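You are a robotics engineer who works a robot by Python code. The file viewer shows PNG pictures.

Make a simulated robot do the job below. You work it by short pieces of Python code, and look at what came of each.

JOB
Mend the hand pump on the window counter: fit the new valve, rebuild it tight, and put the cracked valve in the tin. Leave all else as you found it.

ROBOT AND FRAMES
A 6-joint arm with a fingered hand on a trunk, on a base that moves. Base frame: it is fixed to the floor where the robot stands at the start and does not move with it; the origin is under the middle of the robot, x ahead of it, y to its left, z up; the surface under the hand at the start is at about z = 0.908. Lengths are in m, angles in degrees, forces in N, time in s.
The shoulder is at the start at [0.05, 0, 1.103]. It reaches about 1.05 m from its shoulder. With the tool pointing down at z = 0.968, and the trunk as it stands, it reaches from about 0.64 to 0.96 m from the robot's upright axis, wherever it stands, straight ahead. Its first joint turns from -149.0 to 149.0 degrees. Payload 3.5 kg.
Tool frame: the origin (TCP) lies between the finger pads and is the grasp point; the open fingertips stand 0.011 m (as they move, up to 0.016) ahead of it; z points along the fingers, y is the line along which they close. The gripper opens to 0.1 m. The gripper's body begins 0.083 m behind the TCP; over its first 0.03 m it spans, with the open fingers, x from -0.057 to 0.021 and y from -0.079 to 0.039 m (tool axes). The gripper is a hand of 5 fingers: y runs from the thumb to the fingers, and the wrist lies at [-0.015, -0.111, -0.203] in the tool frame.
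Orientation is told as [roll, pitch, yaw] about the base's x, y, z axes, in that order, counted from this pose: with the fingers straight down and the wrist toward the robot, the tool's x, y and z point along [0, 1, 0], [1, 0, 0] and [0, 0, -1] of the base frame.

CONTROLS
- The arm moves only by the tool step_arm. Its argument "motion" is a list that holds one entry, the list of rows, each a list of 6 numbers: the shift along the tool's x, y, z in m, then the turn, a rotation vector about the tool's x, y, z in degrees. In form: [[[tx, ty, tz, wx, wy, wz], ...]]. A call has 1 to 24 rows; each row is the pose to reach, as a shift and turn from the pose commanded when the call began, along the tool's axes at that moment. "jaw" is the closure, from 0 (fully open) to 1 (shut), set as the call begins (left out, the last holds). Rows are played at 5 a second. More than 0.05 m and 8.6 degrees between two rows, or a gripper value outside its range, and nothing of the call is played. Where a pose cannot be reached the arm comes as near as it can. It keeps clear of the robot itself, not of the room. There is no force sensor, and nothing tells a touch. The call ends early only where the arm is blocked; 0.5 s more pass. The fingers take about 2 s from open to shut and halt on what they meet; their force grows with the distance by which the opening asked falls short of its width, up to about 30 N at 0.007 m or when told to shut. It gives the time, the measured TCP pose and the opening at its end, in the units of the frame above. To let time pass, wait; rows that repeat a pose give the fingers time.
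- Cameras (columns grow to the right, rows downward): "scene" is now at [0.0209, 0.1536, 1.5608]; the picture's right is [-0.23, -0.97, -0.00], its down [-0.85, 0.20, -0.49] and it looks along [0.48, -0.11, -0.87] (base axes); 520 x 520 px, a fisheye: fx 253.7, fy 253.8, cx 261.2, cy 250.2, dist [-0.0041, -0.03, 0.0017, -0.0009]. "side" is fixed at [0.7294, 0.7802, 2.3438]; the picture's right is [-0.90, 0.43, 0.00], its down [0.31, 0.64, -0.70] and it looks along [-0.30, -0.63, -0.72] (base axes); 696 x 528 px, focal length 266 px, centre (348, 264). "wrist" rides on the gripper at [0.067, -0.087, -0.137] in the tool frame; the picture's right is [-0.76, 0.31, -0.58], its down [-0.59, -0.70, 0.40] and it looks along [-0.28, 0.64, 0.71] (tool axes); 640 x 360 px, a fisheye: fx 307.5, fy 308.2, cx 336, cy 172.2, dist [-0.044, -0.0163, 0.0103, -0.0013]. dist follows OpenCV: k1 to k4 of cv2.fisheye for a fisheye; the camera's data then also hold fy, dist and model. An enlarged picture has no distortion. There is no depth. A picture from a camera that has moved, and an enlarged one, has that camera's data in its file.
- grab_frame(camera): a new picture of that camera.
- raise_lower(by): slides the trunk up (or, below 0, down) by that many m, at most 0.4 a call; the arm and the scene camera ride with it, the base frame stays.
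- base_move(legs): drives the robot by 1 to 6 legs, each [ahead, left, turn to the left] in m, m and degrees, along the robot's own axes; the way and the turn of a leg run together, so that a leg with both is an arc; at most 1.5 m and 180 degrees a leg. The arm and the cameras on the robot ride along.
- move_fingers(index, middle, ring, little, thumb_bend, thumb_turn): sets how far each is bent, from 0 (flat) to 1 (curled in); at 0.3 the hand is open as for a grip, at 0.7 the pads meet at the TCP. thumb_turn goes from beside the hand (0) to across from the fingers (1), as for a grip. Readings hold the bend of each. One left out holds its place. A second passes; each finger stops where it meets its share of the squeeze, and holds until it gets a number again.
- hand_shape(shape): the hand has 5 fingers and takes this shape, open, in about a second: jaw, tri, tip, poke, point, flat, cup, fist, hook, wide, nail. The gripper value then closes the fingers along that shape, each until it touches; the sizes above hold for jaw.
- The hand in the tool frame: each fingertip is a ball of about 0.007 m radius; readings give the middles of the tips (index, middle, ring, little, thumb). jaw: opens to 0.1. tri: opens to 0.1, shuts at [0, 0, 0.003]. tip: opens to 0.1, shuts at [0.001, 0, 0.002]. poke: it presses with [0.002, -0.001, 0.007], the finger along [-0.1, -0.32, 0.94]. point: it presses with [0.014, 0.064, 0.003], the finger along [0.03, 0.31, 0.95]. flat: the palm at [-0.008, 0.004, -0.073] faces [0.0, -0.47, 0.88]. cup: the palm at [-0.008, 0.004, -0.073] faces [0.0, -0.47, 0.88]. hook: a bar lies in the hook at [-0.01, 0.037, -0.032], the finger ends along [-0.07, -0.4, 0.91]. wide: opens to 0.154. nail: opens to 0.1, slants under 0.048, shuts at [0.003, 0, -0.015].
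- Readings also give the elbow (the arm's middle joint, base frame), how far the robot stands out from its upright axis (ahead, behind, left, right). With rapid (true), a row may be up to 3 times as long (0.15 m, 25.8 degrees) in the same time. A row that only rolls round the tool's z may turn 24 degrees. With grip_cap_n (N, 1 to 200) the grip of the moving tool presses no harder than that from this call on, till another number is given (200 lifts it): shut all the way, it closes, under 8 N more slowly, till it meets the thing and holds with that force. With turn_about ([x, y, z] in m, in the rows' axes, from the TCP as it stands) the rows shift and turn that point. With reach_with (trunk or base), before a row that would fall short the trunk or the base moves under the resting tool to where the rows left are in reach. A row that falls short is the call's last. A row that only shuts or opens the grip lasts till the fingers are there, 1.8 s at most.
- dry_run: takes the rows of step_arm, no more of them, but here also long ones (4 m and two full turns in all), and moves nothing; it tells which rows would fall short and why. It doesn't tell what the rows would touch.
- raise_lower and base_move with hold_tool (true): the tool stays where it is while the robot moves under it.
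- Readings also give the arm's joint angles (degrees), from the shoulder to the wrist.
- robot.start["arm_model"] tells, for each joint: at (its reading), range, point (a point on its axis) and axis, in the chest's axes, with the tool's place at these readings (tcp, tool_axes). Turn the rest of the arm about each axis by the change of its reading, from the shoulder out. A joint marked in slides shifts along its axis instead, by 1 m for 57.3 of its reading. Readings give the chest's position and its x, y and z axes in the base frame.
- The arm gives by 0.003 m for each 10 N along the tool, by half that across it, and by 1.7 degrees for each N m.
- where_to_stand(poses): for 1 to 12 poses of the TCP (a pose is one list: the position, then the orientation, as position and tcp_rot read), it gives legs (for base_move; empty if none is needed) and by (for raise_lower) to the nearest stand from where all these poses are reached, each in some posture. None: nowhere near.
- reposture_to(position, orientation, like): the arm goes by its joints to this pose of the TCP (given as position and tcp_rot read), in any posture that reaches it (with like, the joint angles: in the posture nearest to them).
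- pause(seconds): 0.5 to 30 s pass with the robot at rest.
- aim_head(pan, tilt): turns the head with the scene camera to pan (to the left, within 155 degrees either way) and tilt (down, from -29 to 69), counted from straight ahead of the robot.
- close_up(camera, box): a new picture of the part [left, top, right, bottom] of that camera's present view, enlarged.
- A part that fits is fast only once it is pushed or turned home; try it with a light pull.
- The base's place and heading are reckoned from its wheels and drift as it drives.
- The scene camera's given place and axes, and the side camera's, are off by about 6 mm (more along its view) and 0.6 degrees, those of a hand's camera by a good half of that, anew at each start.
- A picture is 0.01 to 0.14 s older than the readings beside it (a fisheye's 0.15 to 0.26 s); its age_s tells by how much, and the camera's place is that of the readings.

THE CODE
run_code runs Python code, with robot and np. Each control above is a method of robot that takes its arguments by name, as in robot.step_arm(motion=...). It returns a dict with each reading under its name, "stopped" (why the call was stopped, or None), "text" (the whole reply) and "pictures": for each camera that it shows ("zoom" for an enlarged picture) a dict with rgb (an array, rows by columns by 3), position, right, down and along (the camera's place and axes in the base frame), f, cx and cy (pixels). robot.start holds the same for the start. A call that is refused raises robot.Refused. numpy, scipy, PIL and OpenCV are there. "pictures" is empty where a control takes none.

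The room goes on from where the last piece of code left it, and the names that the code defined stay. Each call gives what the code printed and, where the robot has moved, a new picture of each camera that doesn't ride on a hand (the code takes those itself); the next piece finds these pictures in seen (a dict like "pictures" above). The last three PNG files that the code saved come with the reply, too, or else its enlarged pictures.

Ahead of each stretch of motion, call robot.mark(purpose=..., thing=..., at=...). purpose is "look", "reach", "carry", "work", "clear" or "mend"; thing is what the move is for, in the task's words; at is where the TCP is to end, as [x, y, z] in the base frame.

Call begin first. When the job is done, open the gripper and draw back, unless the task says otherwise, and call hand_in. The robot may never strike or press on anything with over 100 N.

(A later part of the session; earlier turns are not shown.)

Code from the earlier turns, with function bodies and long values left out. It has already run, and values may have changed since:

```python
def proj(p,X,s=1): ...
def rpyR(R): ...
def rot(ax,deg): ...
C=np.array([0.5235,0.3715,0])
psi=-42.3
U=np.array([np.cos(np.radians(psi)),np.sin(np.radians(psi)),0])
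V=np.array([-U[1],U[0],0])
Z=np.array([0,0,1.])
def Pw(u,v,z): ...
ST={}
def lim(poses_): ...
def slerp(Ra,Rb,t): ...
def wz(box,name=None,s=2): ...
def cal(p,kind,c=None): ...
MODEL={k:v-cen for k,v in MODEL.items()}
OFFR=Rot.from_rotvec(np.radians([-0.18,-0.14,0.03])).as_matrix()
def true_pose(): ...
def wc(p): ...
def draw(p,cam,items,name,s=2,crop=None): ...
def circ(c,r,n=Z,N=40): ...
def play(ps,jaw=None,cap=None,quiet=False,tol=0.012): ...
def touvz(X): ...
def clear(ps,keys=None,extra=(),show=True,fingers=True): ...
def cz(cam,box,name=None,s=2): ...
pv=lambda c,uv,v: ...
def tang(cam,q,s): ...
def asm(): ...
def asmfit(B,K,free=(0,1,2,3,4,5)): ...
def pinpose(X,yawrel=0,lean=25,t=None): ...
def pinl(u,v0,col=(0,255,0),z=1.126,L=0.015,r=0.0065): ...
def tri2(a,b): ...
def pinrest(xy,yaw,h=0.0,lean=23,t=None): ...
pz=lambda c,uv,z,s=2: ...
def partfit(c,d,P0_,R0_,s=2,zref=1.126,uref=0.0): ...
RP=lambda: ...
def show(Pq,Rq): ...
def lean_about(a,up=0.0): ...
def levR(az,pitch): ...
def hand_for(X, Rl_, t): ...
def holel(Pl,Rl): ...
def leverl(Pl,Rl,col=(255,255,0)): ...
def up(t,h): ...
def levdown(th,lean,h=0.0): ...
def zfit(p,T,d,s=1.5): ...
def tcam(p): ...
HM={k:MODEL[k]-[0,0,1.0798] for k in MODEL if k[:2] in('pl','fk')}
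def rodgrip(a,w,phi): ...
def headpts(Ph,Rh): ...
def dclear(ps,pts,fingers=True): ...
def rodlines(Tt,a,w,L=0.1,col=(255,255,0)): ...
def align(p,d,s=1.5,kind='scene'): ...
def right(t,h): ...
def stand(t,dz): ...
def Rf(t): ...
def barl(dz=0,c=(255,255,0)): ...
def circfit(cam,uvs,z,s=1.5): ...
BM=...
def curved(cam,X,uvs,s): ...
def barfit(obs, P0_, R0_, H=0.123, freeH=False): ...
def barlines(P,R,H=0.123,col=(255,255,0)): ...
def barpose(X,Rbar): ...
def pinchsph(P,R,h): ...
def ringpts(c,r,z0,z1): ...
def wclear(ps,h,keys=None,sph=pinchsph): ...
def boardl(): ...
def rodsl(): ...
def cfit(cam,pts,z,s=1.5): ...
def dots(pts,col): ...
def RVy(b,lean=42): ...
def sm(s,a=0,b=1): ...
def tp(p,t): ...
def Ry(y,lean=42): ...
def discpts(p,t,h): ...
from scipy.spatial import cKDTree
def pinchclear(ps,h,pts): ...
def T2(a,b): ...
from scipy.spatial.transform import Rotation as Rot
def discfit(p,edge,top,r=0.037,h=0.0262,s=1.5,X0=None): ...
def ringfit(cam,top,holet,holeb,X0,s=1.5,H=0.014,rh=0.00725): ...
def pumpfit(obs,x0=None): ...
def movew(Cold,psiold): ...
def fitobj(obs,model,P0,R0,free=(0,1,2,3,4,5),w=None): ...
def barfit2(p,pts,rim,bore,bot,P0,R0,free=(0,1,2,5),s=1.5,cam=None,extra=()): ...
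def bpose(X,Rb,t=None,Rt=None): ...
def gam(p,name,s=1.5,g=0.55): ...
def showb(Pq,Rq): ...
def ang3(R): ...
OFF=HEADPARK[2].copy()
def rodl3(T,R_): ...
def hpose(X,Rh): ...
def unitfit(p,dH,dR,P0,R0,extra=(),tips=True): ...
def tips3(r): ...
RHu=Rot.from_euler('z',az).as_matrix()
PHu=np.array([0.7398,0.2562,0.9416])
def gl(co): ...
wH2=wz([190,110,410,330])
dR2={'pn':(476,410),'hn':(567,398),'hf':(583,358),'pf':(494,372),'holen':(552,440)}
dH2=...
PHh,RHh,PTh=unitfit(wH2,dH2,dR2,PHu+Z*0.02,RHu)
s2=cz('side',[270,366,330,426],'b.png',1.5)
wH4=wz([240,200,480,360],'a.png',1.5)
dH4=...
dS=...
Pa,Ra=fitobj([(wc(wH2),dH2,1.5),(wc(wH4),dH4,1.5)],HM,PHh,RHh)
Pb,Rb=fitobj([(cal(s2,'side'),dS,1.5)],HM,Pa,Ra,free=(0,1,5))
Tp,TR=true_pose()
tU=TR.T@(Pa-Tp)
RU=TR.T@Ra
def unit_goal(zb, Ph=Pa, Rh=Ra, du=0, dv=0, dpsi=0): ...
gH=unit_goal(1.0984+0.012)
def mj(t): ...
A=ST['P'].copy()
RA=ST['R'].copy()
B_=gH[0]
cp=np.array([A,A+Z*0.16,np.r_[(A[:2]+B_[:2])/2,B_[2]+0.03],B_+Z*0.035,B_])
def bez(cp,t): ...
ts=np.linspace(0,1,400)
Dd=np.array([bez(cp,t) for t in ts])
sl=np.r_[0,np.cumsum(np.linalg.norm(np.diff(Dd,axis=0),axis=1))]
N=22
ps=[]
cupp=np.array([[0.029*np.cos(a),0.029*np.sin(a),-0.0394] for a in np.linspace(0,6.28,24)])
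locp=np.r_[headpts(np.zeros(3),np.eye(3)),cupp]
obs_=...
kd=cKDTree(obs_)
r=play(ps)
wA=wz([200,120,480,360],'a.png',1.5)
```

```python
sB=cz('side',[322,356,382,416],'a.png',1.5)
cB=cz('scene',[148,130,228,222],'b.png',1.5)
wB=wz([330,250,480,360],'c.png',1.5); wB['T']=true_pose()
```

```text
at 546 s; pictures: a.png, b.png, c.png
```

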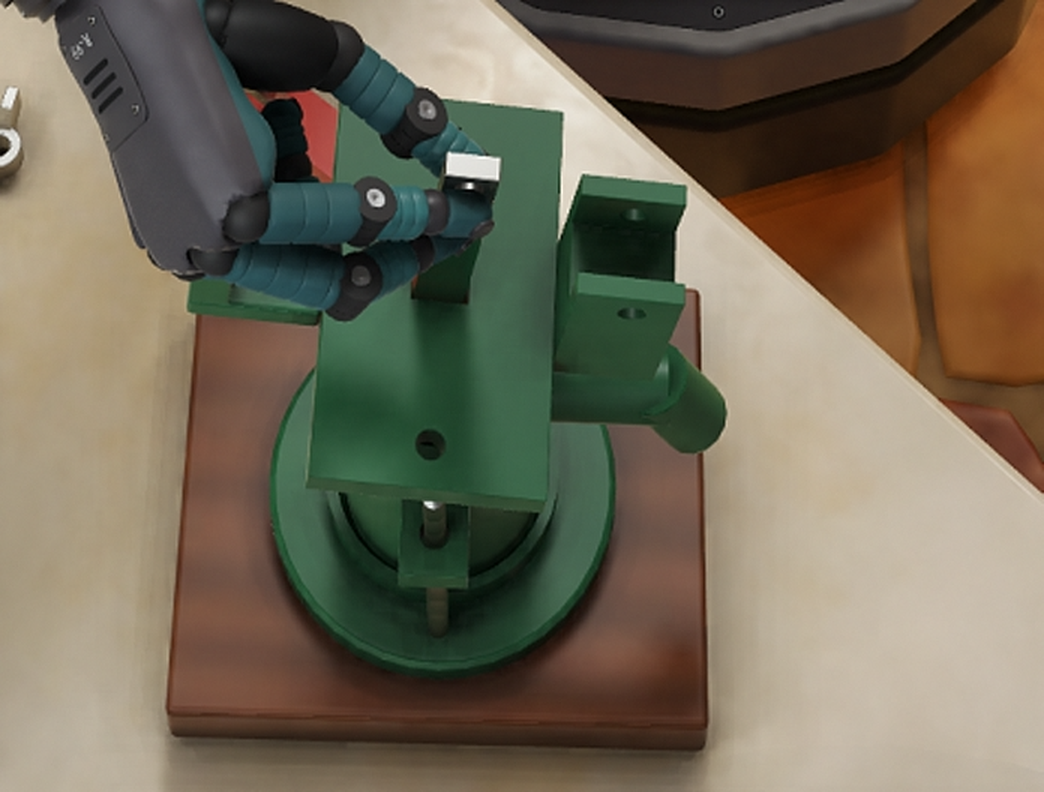

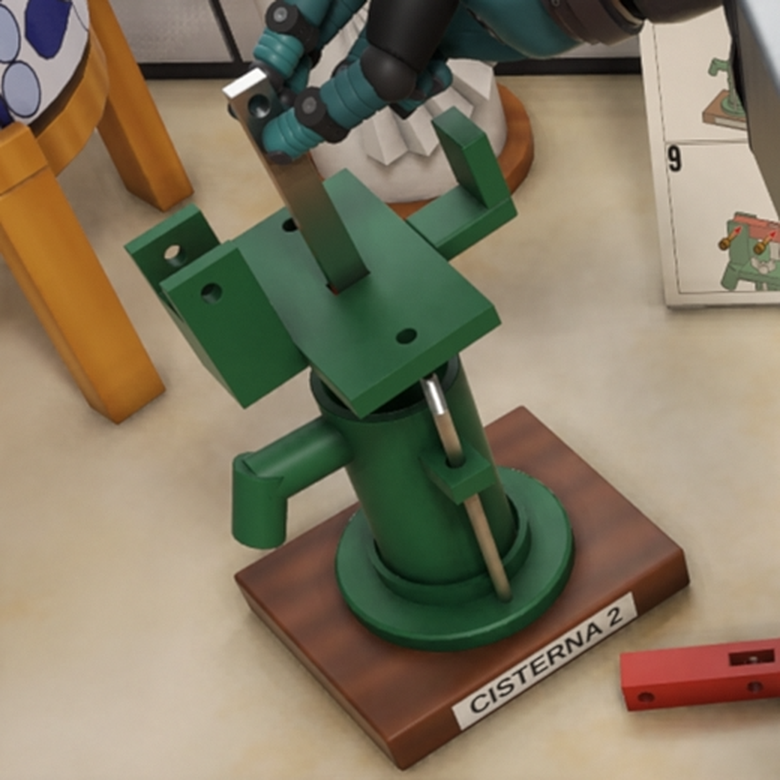

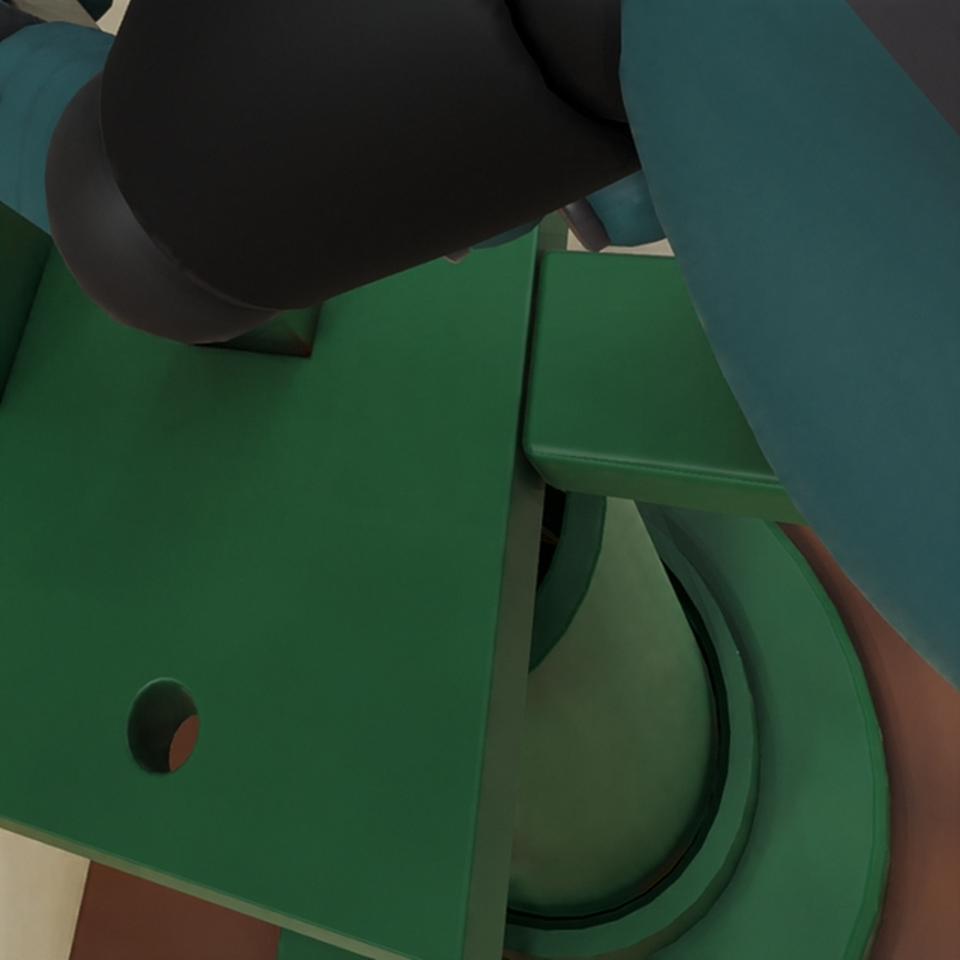

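```python
dS={'pl_pn':(563,113),'pl_pf':(548,487),'pl_hf':(308,475),'plb_hf':(306,488),'plb_pf':(545,503),'hole_f':(430,444),'fk_pn':(686,185),'fk_hn':(582,176),'fk_pf':(685,303),'fk_hf':(578,294)}
dC={'pl_pn':(351,401),'pl_hn':(494,307),'plb_hn':(501,322),'plb_pn':(361,419),'pl_hf':(345,169),'hole_n':(406,336),'hole_f':(291,225),'fk_pn':(163,292),'fk_hn':(238,251),'fk_pf':(124,246),'fk_hf':(193,204)}
dW={'pl_pn':(381,816),'pl_hn':(692,924),'plb_hn':(711,936),'hole_n':(532,791),'fk_pn':(229,517),'fk_hn':(319,526),'fk_pfi':(284,416),'fk_pf':(294,396),'fk_pni':(241,495),'fk_hni':(329,499)}
camS,camC=cal(sB,'side'),cal(cB,'scene')
Tp,TR=true_pose(); Pg,Rg_=Tp+TR@tU,TR@RU
def rep(Ph,Rh):
    o=[np.round((touvz(Ph+Rh@np.array(q))[0]-w)*1000,1).tolist() for q,w in (([0,-0.0516,-0.0113],[0,-0.0516,1.0984]),([0,0.0516,-0.0113],[0,0.0516,1.0984]),([0,0,-0.0394],[0,0,1.0685]))]
    print('near',o[0],'far',o[1],'cup',o[2],'tilt u,v',np.round(np.degrees([Rh[:,2]@U,Rh[:,2]@V]),1))
rep(Pg,Rg_)
Pf,Rf_=fitobj([(camS,dS,1.5),(camC,dC,1.5)],HM,Pg,Rg_); rep(Pf,Rf_)
Pw_,Rw_=fitobj([(wc(wA),dW,1.5)],HM,Pg,Rg_); rep(Pw_,Rw_)
print(pumpfit([(camS,{'base_hf':(169,712),'base_pf':(706,724),'base_pn':(699,290)},1.5,1),(camC,{'base_pn':(394,743),'base_hn':(686,553),'base_hf':(523,405),'base_pf':(235,578)},1.5,1)]),C,psi)
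def headl(Ph,Rh,col=(255,255,0)):
    o=[(np.array([Ph+Rh@HM[k] for k in('pl_hn','pl_pn','pl_pf','pl_hf','pl_hn')]),col),(np.array([Ph+Rh@HM[k] for k in('plb_hn','plb_pn','plb_pf','plb_hf','plb_hn')]),col)]
    for k in('hole_n','hole_f'): o+=[(circ(Ph+Rh@HM[k],0.0055,Rh[:,2]),col)]
    return o
Rp=rot(Z,psi)
it=headl(Pf,Rf_)+rodsl()+boardl()+barlines(Pw(0,0,1.0685),Rp,col=(0,255,255))
draw(sB,camS,it,'a.png',1.5); draw(cB,camC,it,'b.png',2); draw(wA,wc(wA),headl(Pw_,Rw_)+rodsl()+boardl()+barlines(Pw(0,0,1.0685),Rp,col=(0,255,255)),'c.png',1.5)
```

```text
near [-0.0, -0.3, 11.9] far [-0.0, -0.3, 12.1] cup [3.1, -0.2, 14.0] tilt u,v [-6.3 -0.1]
rms 3.31 max 11.2
near [-0.1, -1.9, 14.2] far [2.3, -2.0, 12.3] cup [4.7, -2.6, 15.3] tilt u,v [-7.4  1.3]
rms 1.03 max 2.2
near [-2.4, -0.7, 11.5] far [1.4, -0.8, 12.1] cup [2.6, -0.7, 13.8] tilt u,v [-6.3 -0.1]
(array([  0.5332,   0.3387, -26.6758]), array([-3.7, -3.3, -2.3, -3.5, -5.2, -2.7, -8.2, -1.2, -6.5, -3. , -4.1,  1.4, -3.8, -0.7])) [0.5327 0.3401 0.    ] -26.9
at 546 s; pictures: a.png, b.png, c.png
```

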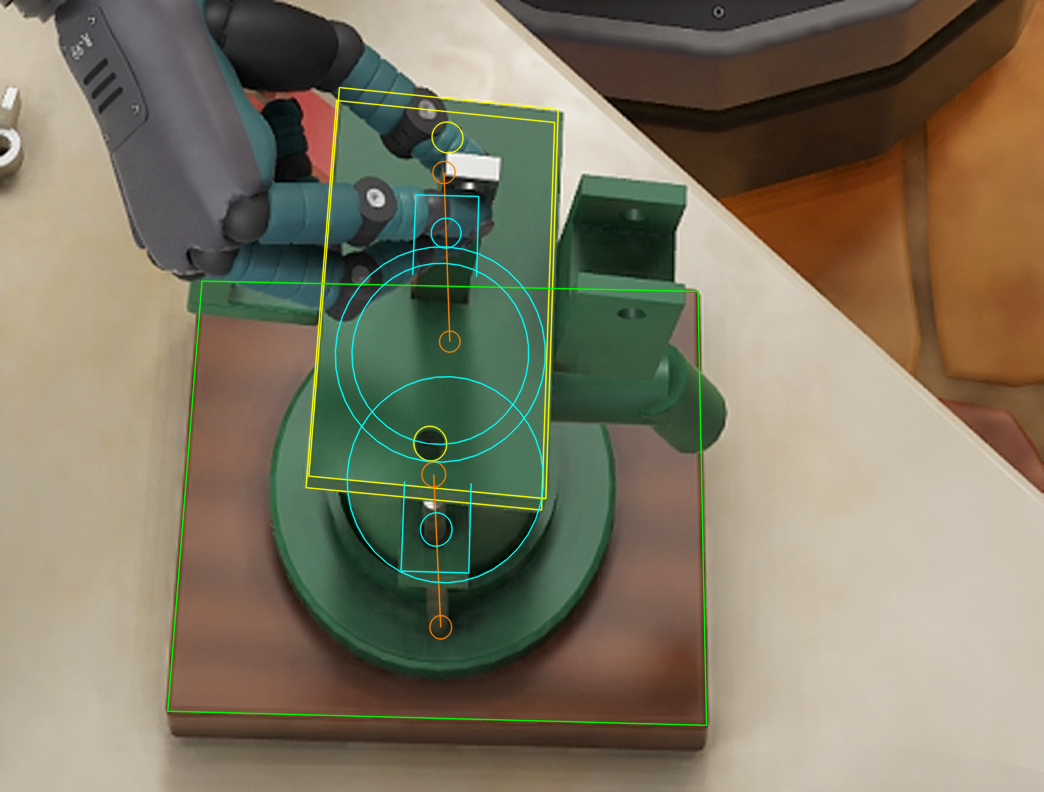

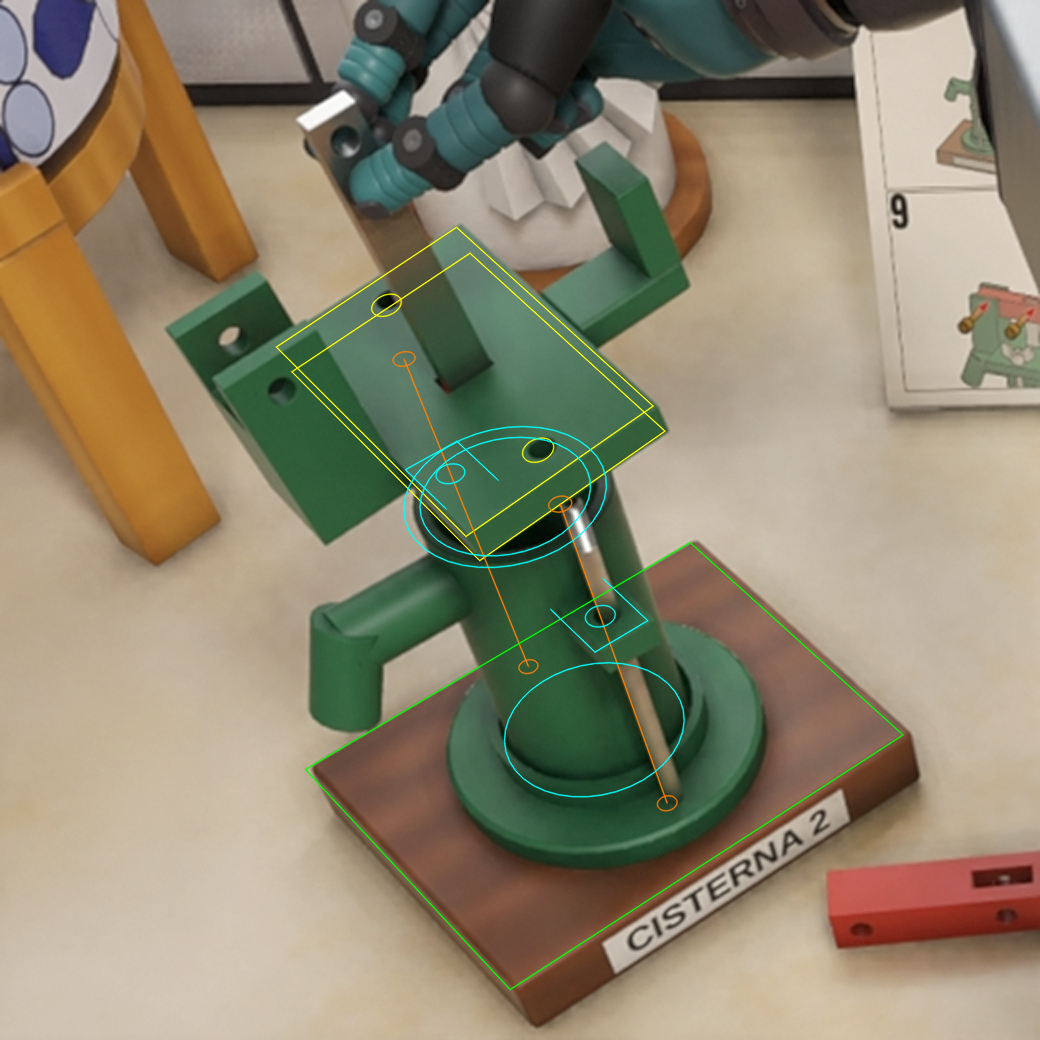

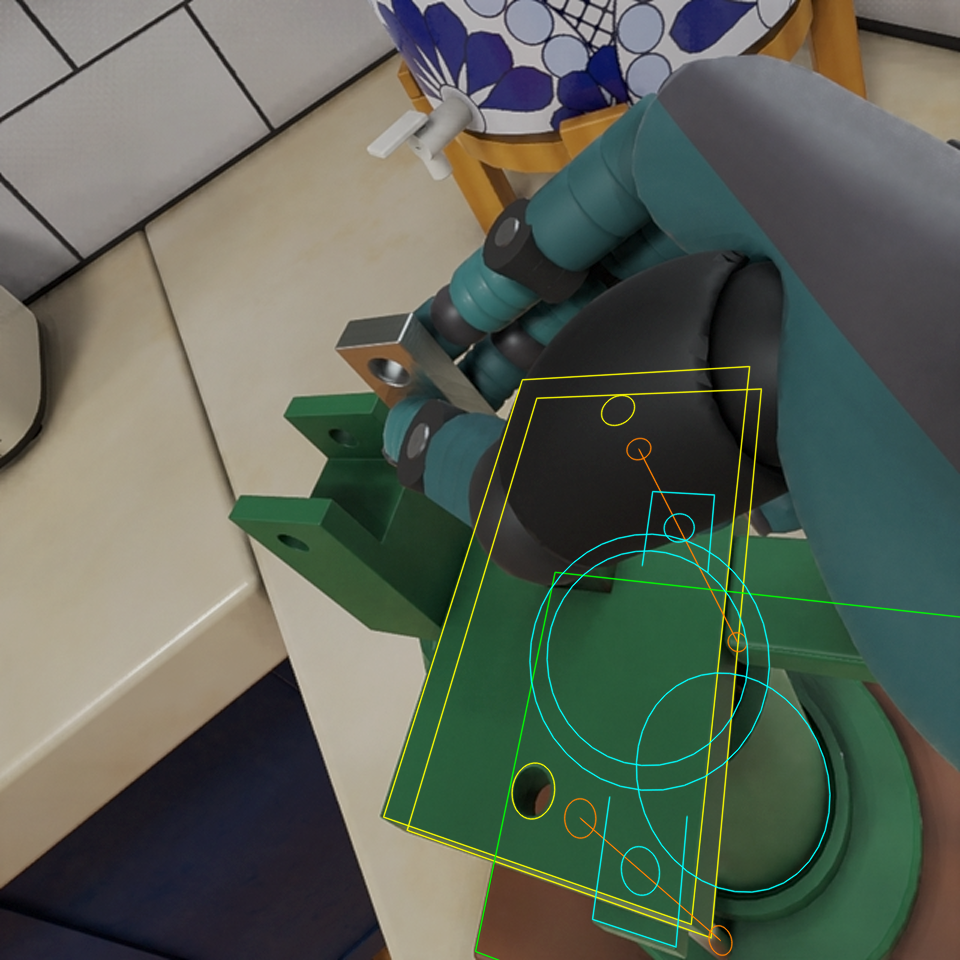

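```python
P_,R_=fitobj([(camS,dS,1.5)],HM,Pw_,Rw_,free=(0,1,5)); rep(P_,R_)
P_,R_=fitobj([(camS,dS,1.5)],HM,Pw_,Rw_,free=(0,1,3,4,5)); rep(P_,R_)
P_,R_=fitobj([(camC,dC,1.5)],HM,Pw_,Rw_,free=(0,1,5)); rep(P_,R_)
P_,R_=fitobj([(camC,dC,1.5)],HM,Pw_,Rw_,free=(0,1,3,4,5)); rep(P_,R_)
print(pumpfit([(camS,{'base_hf':(169,712),'base_pf':(706,724),'base_pn':(699,290),'rodf_foot':(437,629)},1.5,1)]))
print(pumpfit([(camC,{'base_pn':(394,743),'base_hn':(686,553),'base_hf':(523,405),'base_pf':(235,578),'rodn':(429,377),'rodn_foot':(505,597)},1.5,1)]))
dRr={'pn':(336,350),'hn':(401,340),'hf':(413,313),'pf':(349,321),'holen':(389,371)}
o=unitfit(wA,dW,dRr,Pw_,Rw_)
wZ=wz([360,300,440,360],'a.png',1.5); wZ['T']=true_pose()
draw(wZ,wc(wZ),headl(Pw_,Rw_)+rodsl()+boardl()+barlines(Pw(0,0,1.0685),Rp,col=(0,255,255)),'b.png',1.5)
```

```text
rms 3.95 max 13.1
near [-2.6, -1.4, 11.5] far [1.3, -1.4, 12.1] cup [2.4, -1.3, 13.8] tilt u,v [-6.3 -0.1]
rms 3.48 max 12.3
near [-1.6, -2.1, 12.5] far [1.5, -2.2, 11.2] cup [3.5, -2.6, 13.9] tilt u,v [-7.2  0.9]
rms 1.88 max 6.2
near [1.4, 0.3, 11.5] far [3.7, 0.3, 12.1] cup [5.7, 0.4, 13.8] tilt u,v [-6.3 -0.2]
rms 1.57 max 5.2
near [1.5, 0.0, 12.1] far [4.3, -0.0, 11.5] cup [6.3, -0.2, 13.8] tilt u,v [-6.8  0.5]
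(array([  0.5328,   0.3403, -26.808 ]), array([-1.6, -0.2,  0.2,  0.9, -2. ,  1. ,  3.3, -1.7]))
(array([  0.5343,   0.3362, -26.5132]), array([-2.4, -1.3, -1.8, -3.6, -0.2,  1.1,  0.9, -0.4,  0.4,  0. ,  3.1,  4.4]))
rms 1.03 max 2.2
rms 1.26 max 2.5
head [0.5308 0.3402 1.1214] (np.float64(-29.01), array([-5.71,  2.74])) cup bottom [0.5347 0.3383 1.0823] rod top [0.5217 0.3467 1.2232] [0.0001 0.002  0.1024]
  tip 0 [ -3.5   8.8 -17.2]
  tip 1 [  2.2   8.3 -33.4]
  tip 4 [ -1.   -8.9 -24.4]
at 546 s; pictures: a.png, b.png
```

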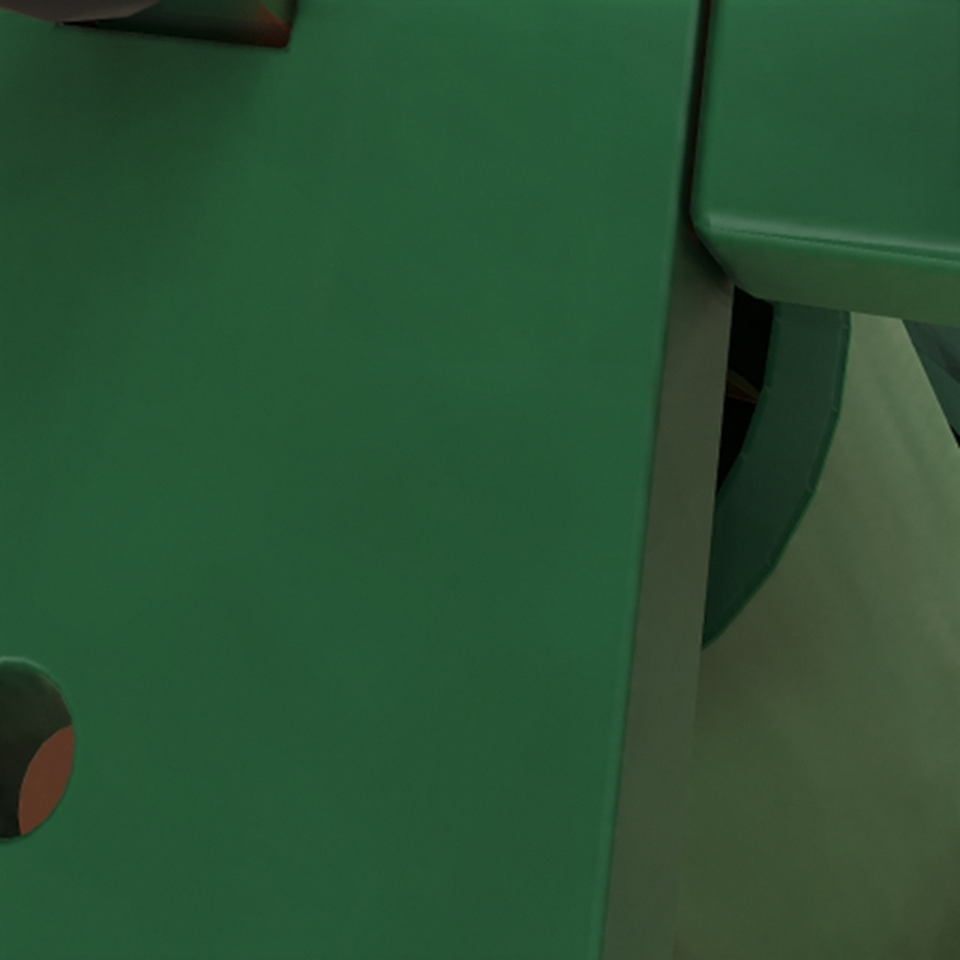

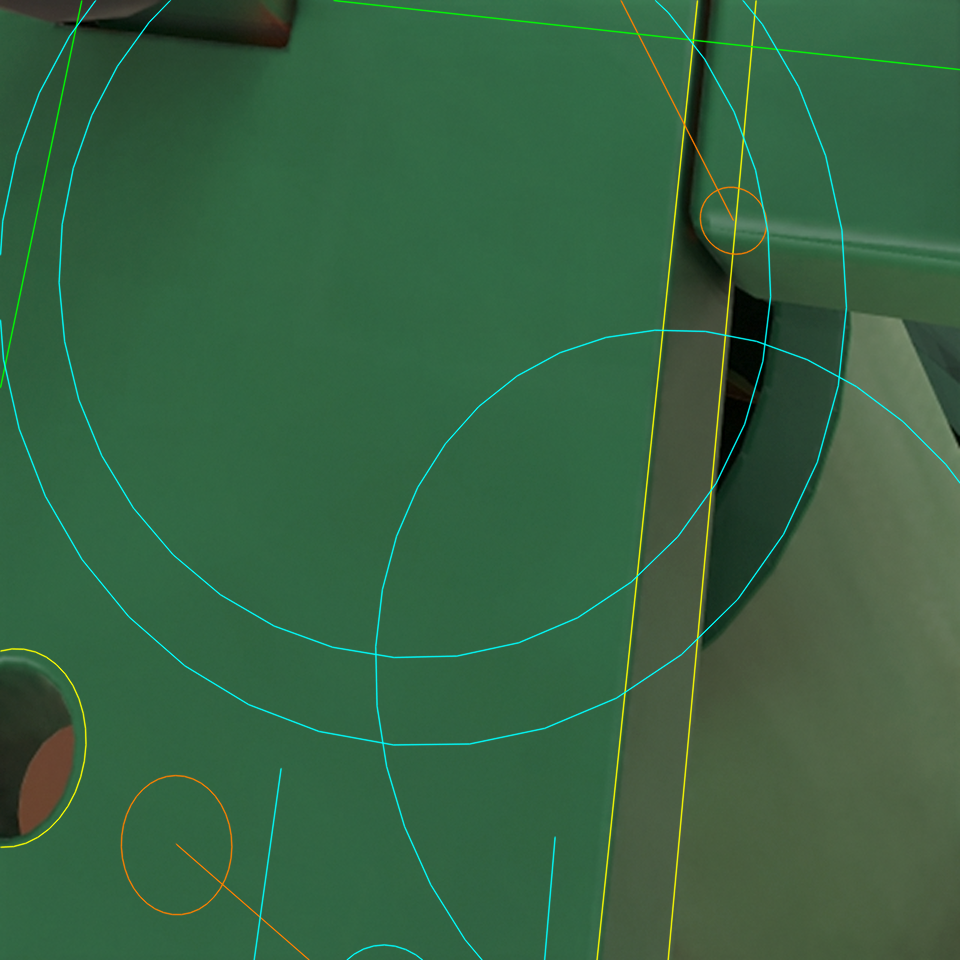

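```python
g=unit_goal(1.0984+0.003,Pw_,Rw_,du=0.0002,dv=0.0,dpsi=-0.1)
print((g[0]-ST['P'])*1000,rpyR(g[1]))
robot.mark(purpose='carry',thing='piston with the head on it',at=[float(x) for x in g[0]])
A,RA=ST['P'].copy(),ST['R'].copy()
ps=[(A+(g[0]-A)*mj(i/6),slerp(RA,g[1],mj(i/6))) for i in range(1,7)]+[g]
r=play(ps); print(tips3(r))
wA=wz([200,120,480,360],'a.png',1.5); wA['T']=true_pose()
sB=cz('side',[322,356,382,416],'b.png',1.5)
cB=cz('scene',[158,145,208,195],'c.png',1.5)
```

```text
[ 0.7947  0.1607 -8.8073] [63.      0.     63.6469]
t 547.5 stop None pos [0.5273 0.3423 1.1925] rpy [63.1, 0.2, 63.5] gap 0.0039 err mm [-0.4  0.9 -0.1] deg [-0.13  0.18 -0.15] q [ -5.   95.1   0.   13.   66.7 -76.9  -6.1] chest z 1.2092
([[8.1, 9.1, 2.7], [-8.9, 8.2, 3.4], [-0.9, -8.6, 3.0]], [0.69, 0.69, 1.0, 1.0, 0.69, 1.0], 0.0039, -0.0542)
at 547 s; pictures: scene, side, a.png, b.png, c.png
```

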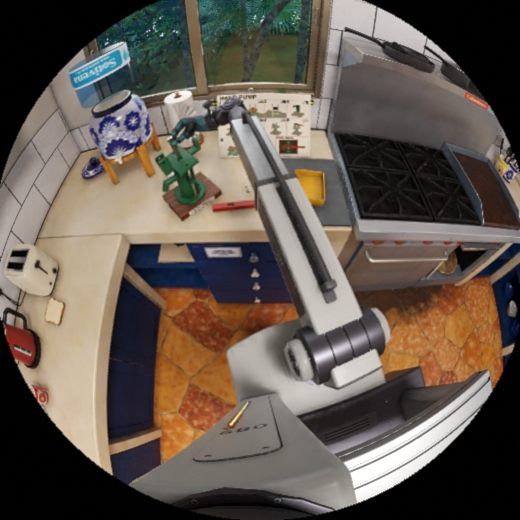

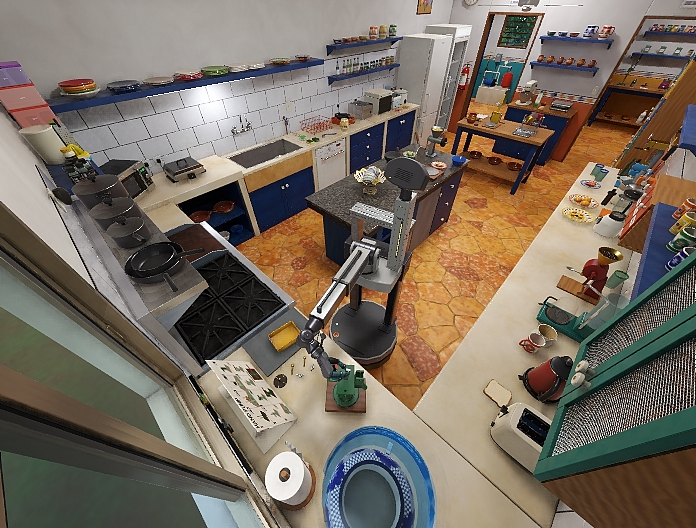

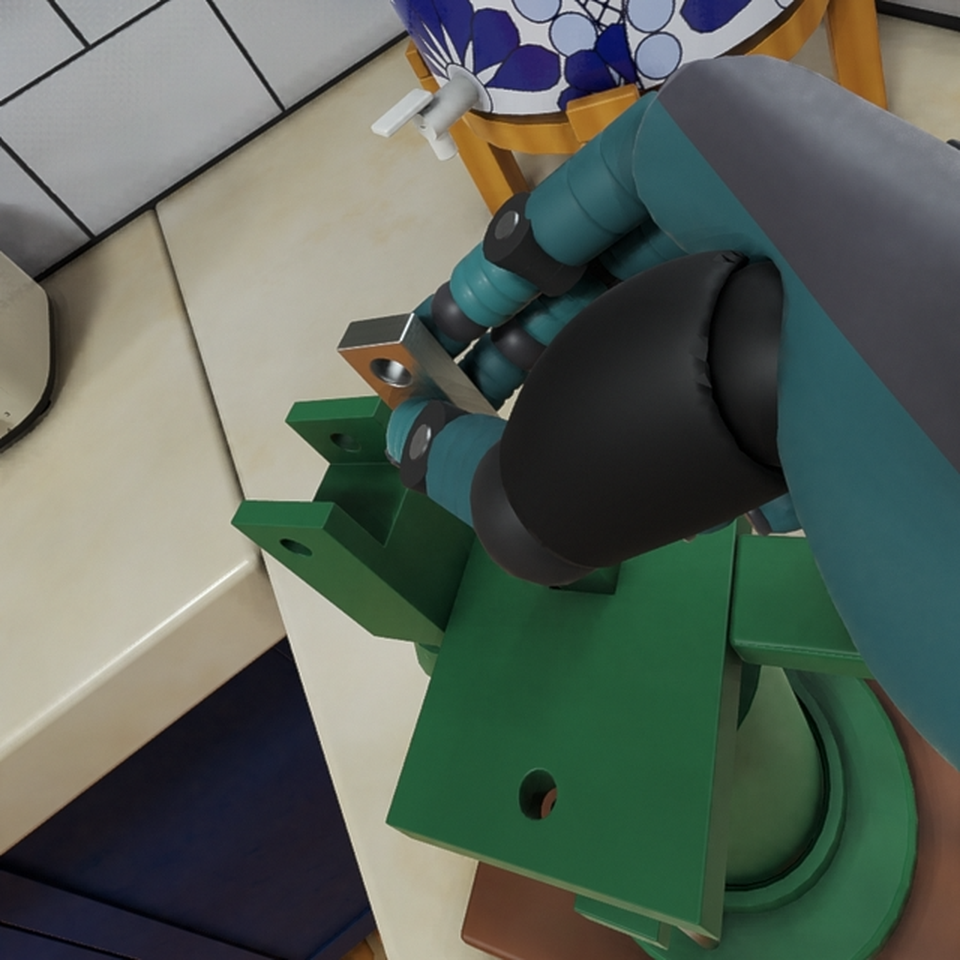

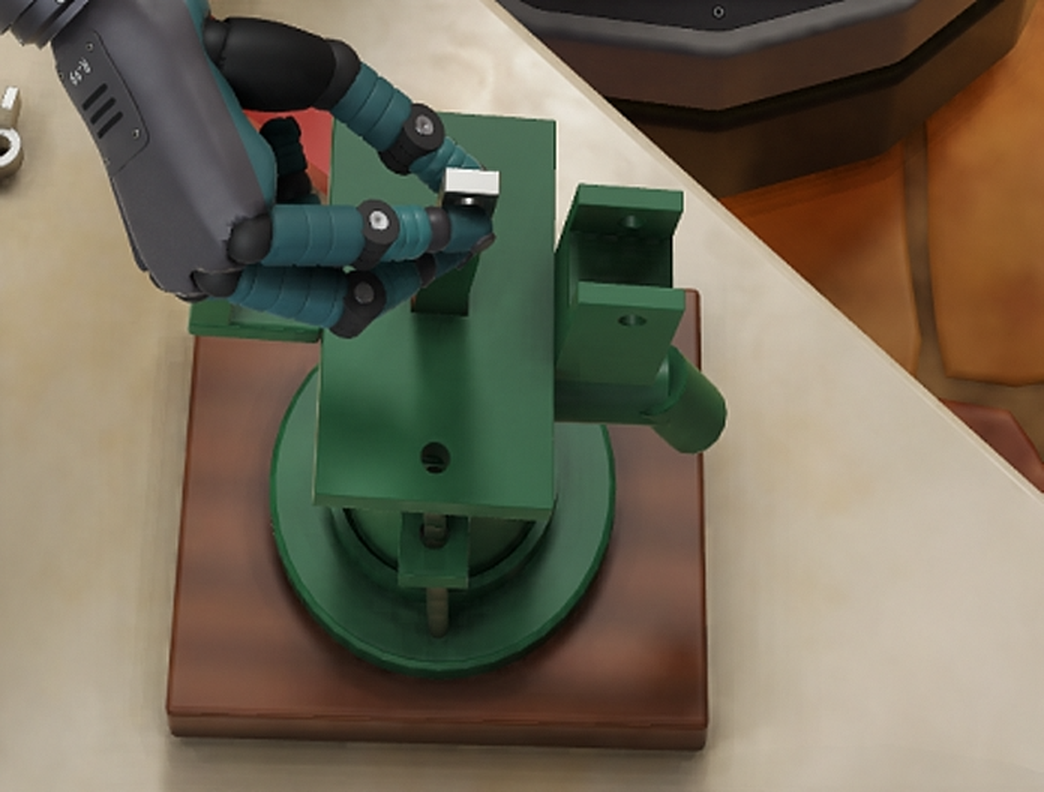

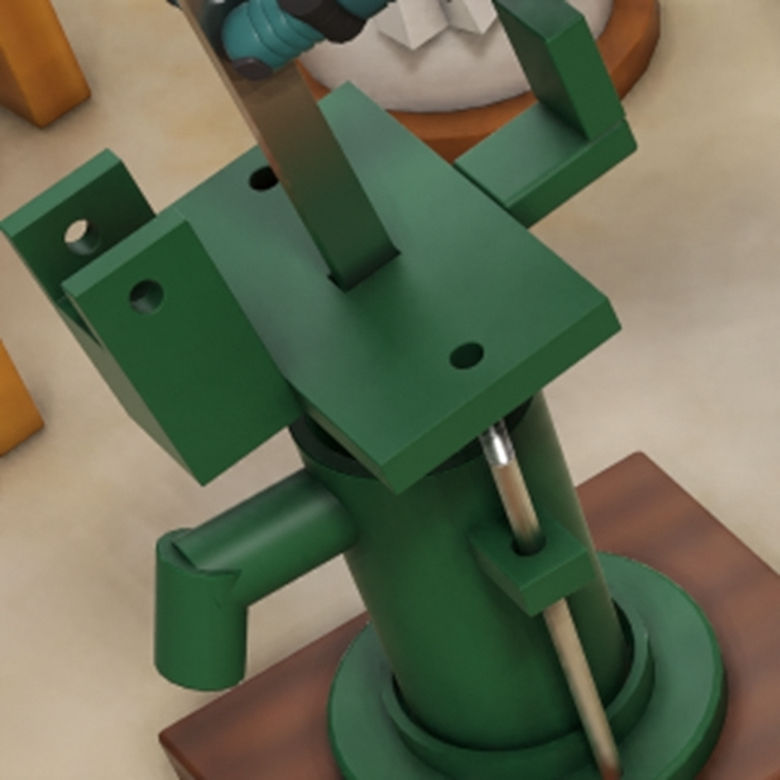

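```python
dW={'pl_pn':(386,823),'pl_hn':(699,927),'plb_hn':(718,938),'hole_n':(538,795),'fk_pn':(231,523),'fk_hn':(322,530),'fk_pfi':(285,421),'fk_pf':(295,401),'fk_pni':(243,501),'fk_hni':(332,503)}
Tp,TR=true_pose()
Pw2,Rw2=fitobj([(wc(wA),dW,1.5)],HM,Pw_-Z*0.009,Rw_); rep(Pw2,Rw2)
dS={'pl_pn':(555,121),'pl_pf':(553,506),'pl_hf':(313,494),'hole_f':(435,458),'fk_pn':(682,191),'fk_hn':(579,184),'fk_pf':(685,310),'fk_hf':(579,302)}
camS=cal(sB,'side')
P_,R_=fitobj([(camS,dS,1.5)],HM,Pw2,Rw2,free=(0,1,5)); rep(P_,R_)
uv=proj(wc(dict(robot.grab_frame(camera='wrist')['pictures']['wrist'],T=true_pose())),Pw2+Rw2@HM['hole_n'],1)[0] if False else None
wZ=wz([335,285,425,360]); wZ['T']=true_pose()
draw(wZ,wc(wZ),headl(Pw2,Rw2)+rodsl()+boardl()+barlines(Pw(0,0,1.0685),Rp,col=(0,255,255))+[(circ(Pw2+Rw2@np.array([0,-0.0516,-0.0113]),0.0051,Rw2[:,2]),(255,0,255))],'a.png',1.5)
gam(wZ,'b.png')
sZ=cz('side',[337,384,357,404]); gam(sZ,'c.png')
```

```text
rms 0.92 max 2.2
near [1.4, -0.5, 2.1] far [0.4, -0.5, 2.3] cup [4.1, -0.4, 4.2] tilt u,v [-6.5 -0.1]
rms 1.86 max 3.6
near [-0.2, -0.6, 2.1] far [-0.0, -0.6, 2.3] cup [3.1, -0.6, 4.2] tilt u,v [-6.5 -0.1]
at 547 s; pictures: a.png, b.png, c.png
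```

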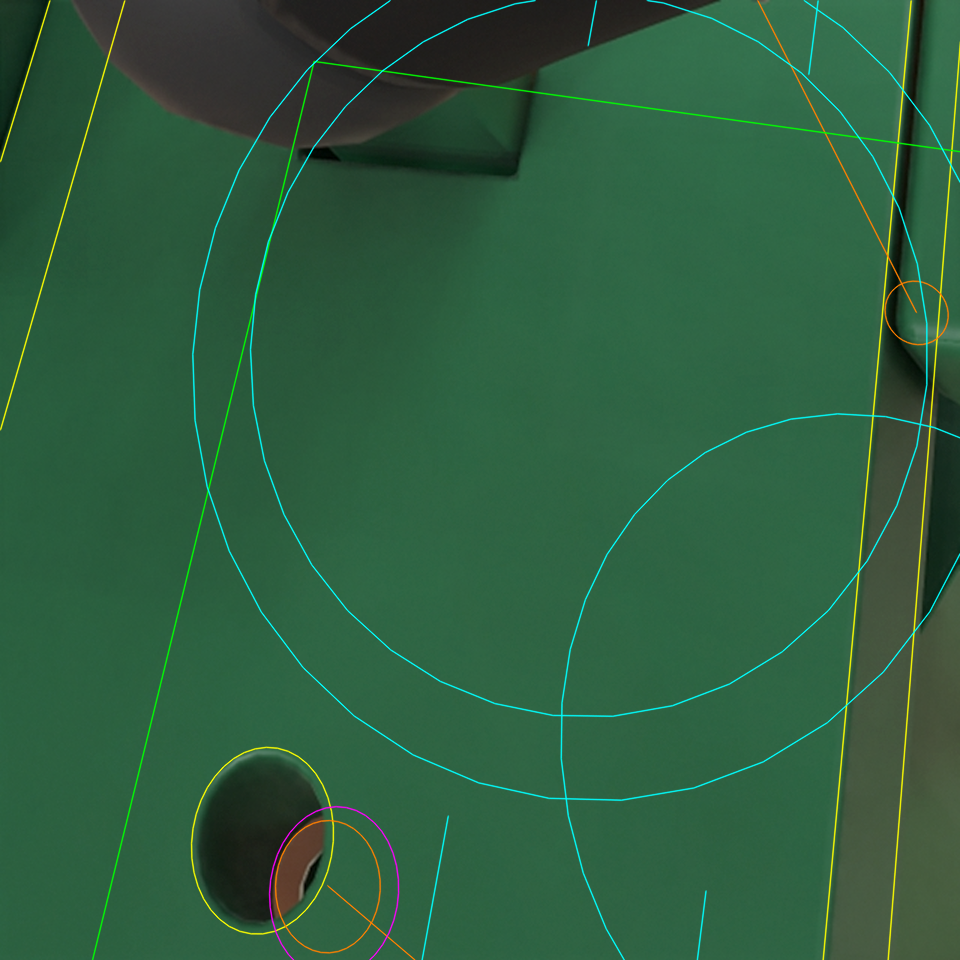

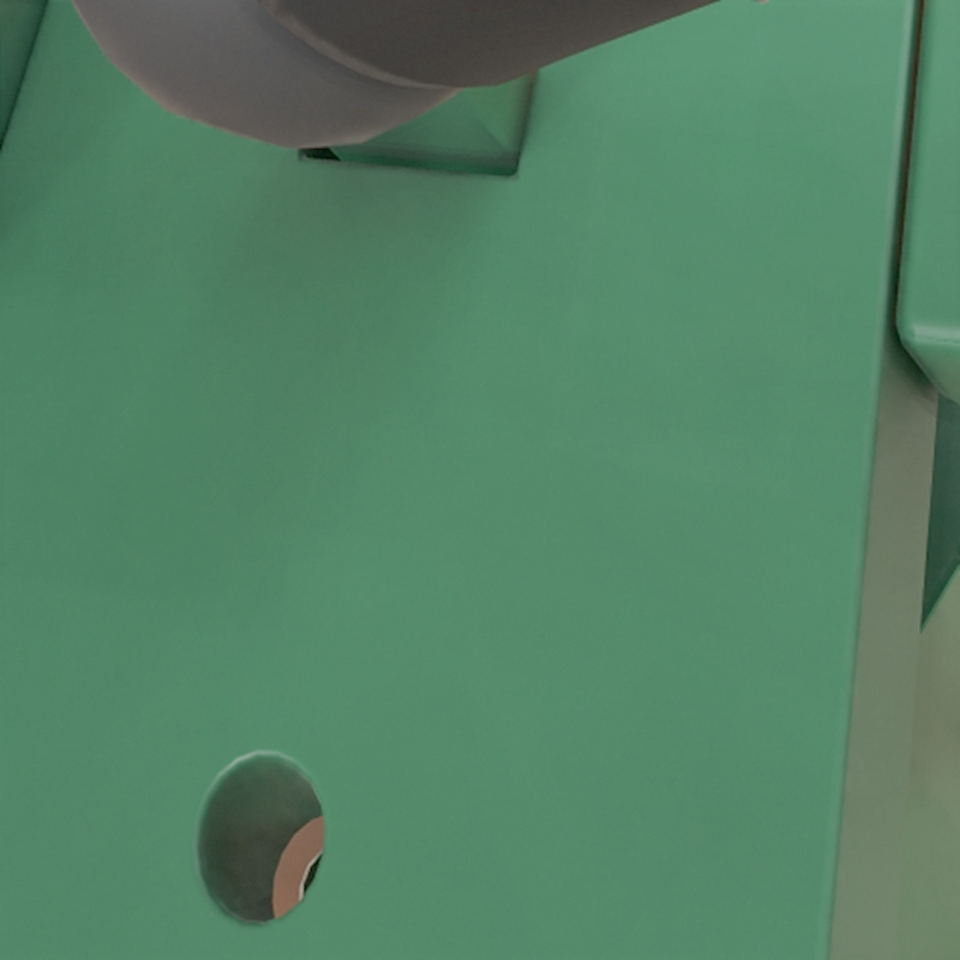

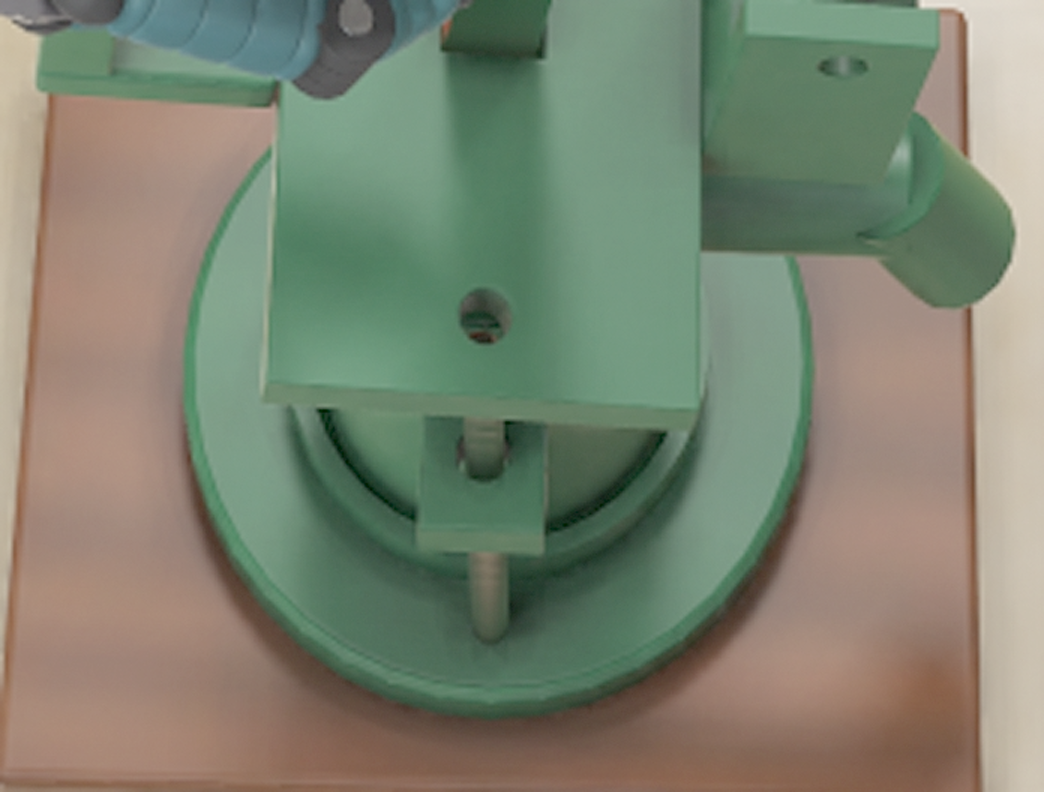

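```python
A,RA=ST['P'].copy(),ST['R'].copy(); dP=V*0.0004-Z*0.007-U*0.0001
robot.mark(purpose='carry',thing='head onto the tie rods',at=[float(x) for x in A+dP])
r=play([(A+dP*mj(i/5),RA) for i in range(1,6)]+[(A+dP,RA)]); print(tips3(r))
wA=wz([200,120,480,360],'a.png',1.5); wA['T']=true_pose()
wZ=wz([335,285,425,360]); gam(wZ,'b.png')
sZ=cz('side',[330,366,370,406]); gam(sZ,'c.png')
```

```text
t 548.8 stop None pos [0.528  0.3431 1.1856] rpy [63.1, 0.2, 63.5] gap 0.004 err mm [0.2 1.3 0. ] deg [-0.13  0.18 -0.15] q [ -5.   94.5   0.   13.   66.9 -76.6  -6.6] chest z 1.2097
([[9.4, 8.8, 2.4], [-9.1, 9.1, 3.7], [-0.9, -8.6, 3.0]], [0.69, 0.69, 1.0, 1.0, 0.69, 1.0], 0.004, -0.0542)
at 549 s; pictures: scene, side, a.png, b.png, c.png
```

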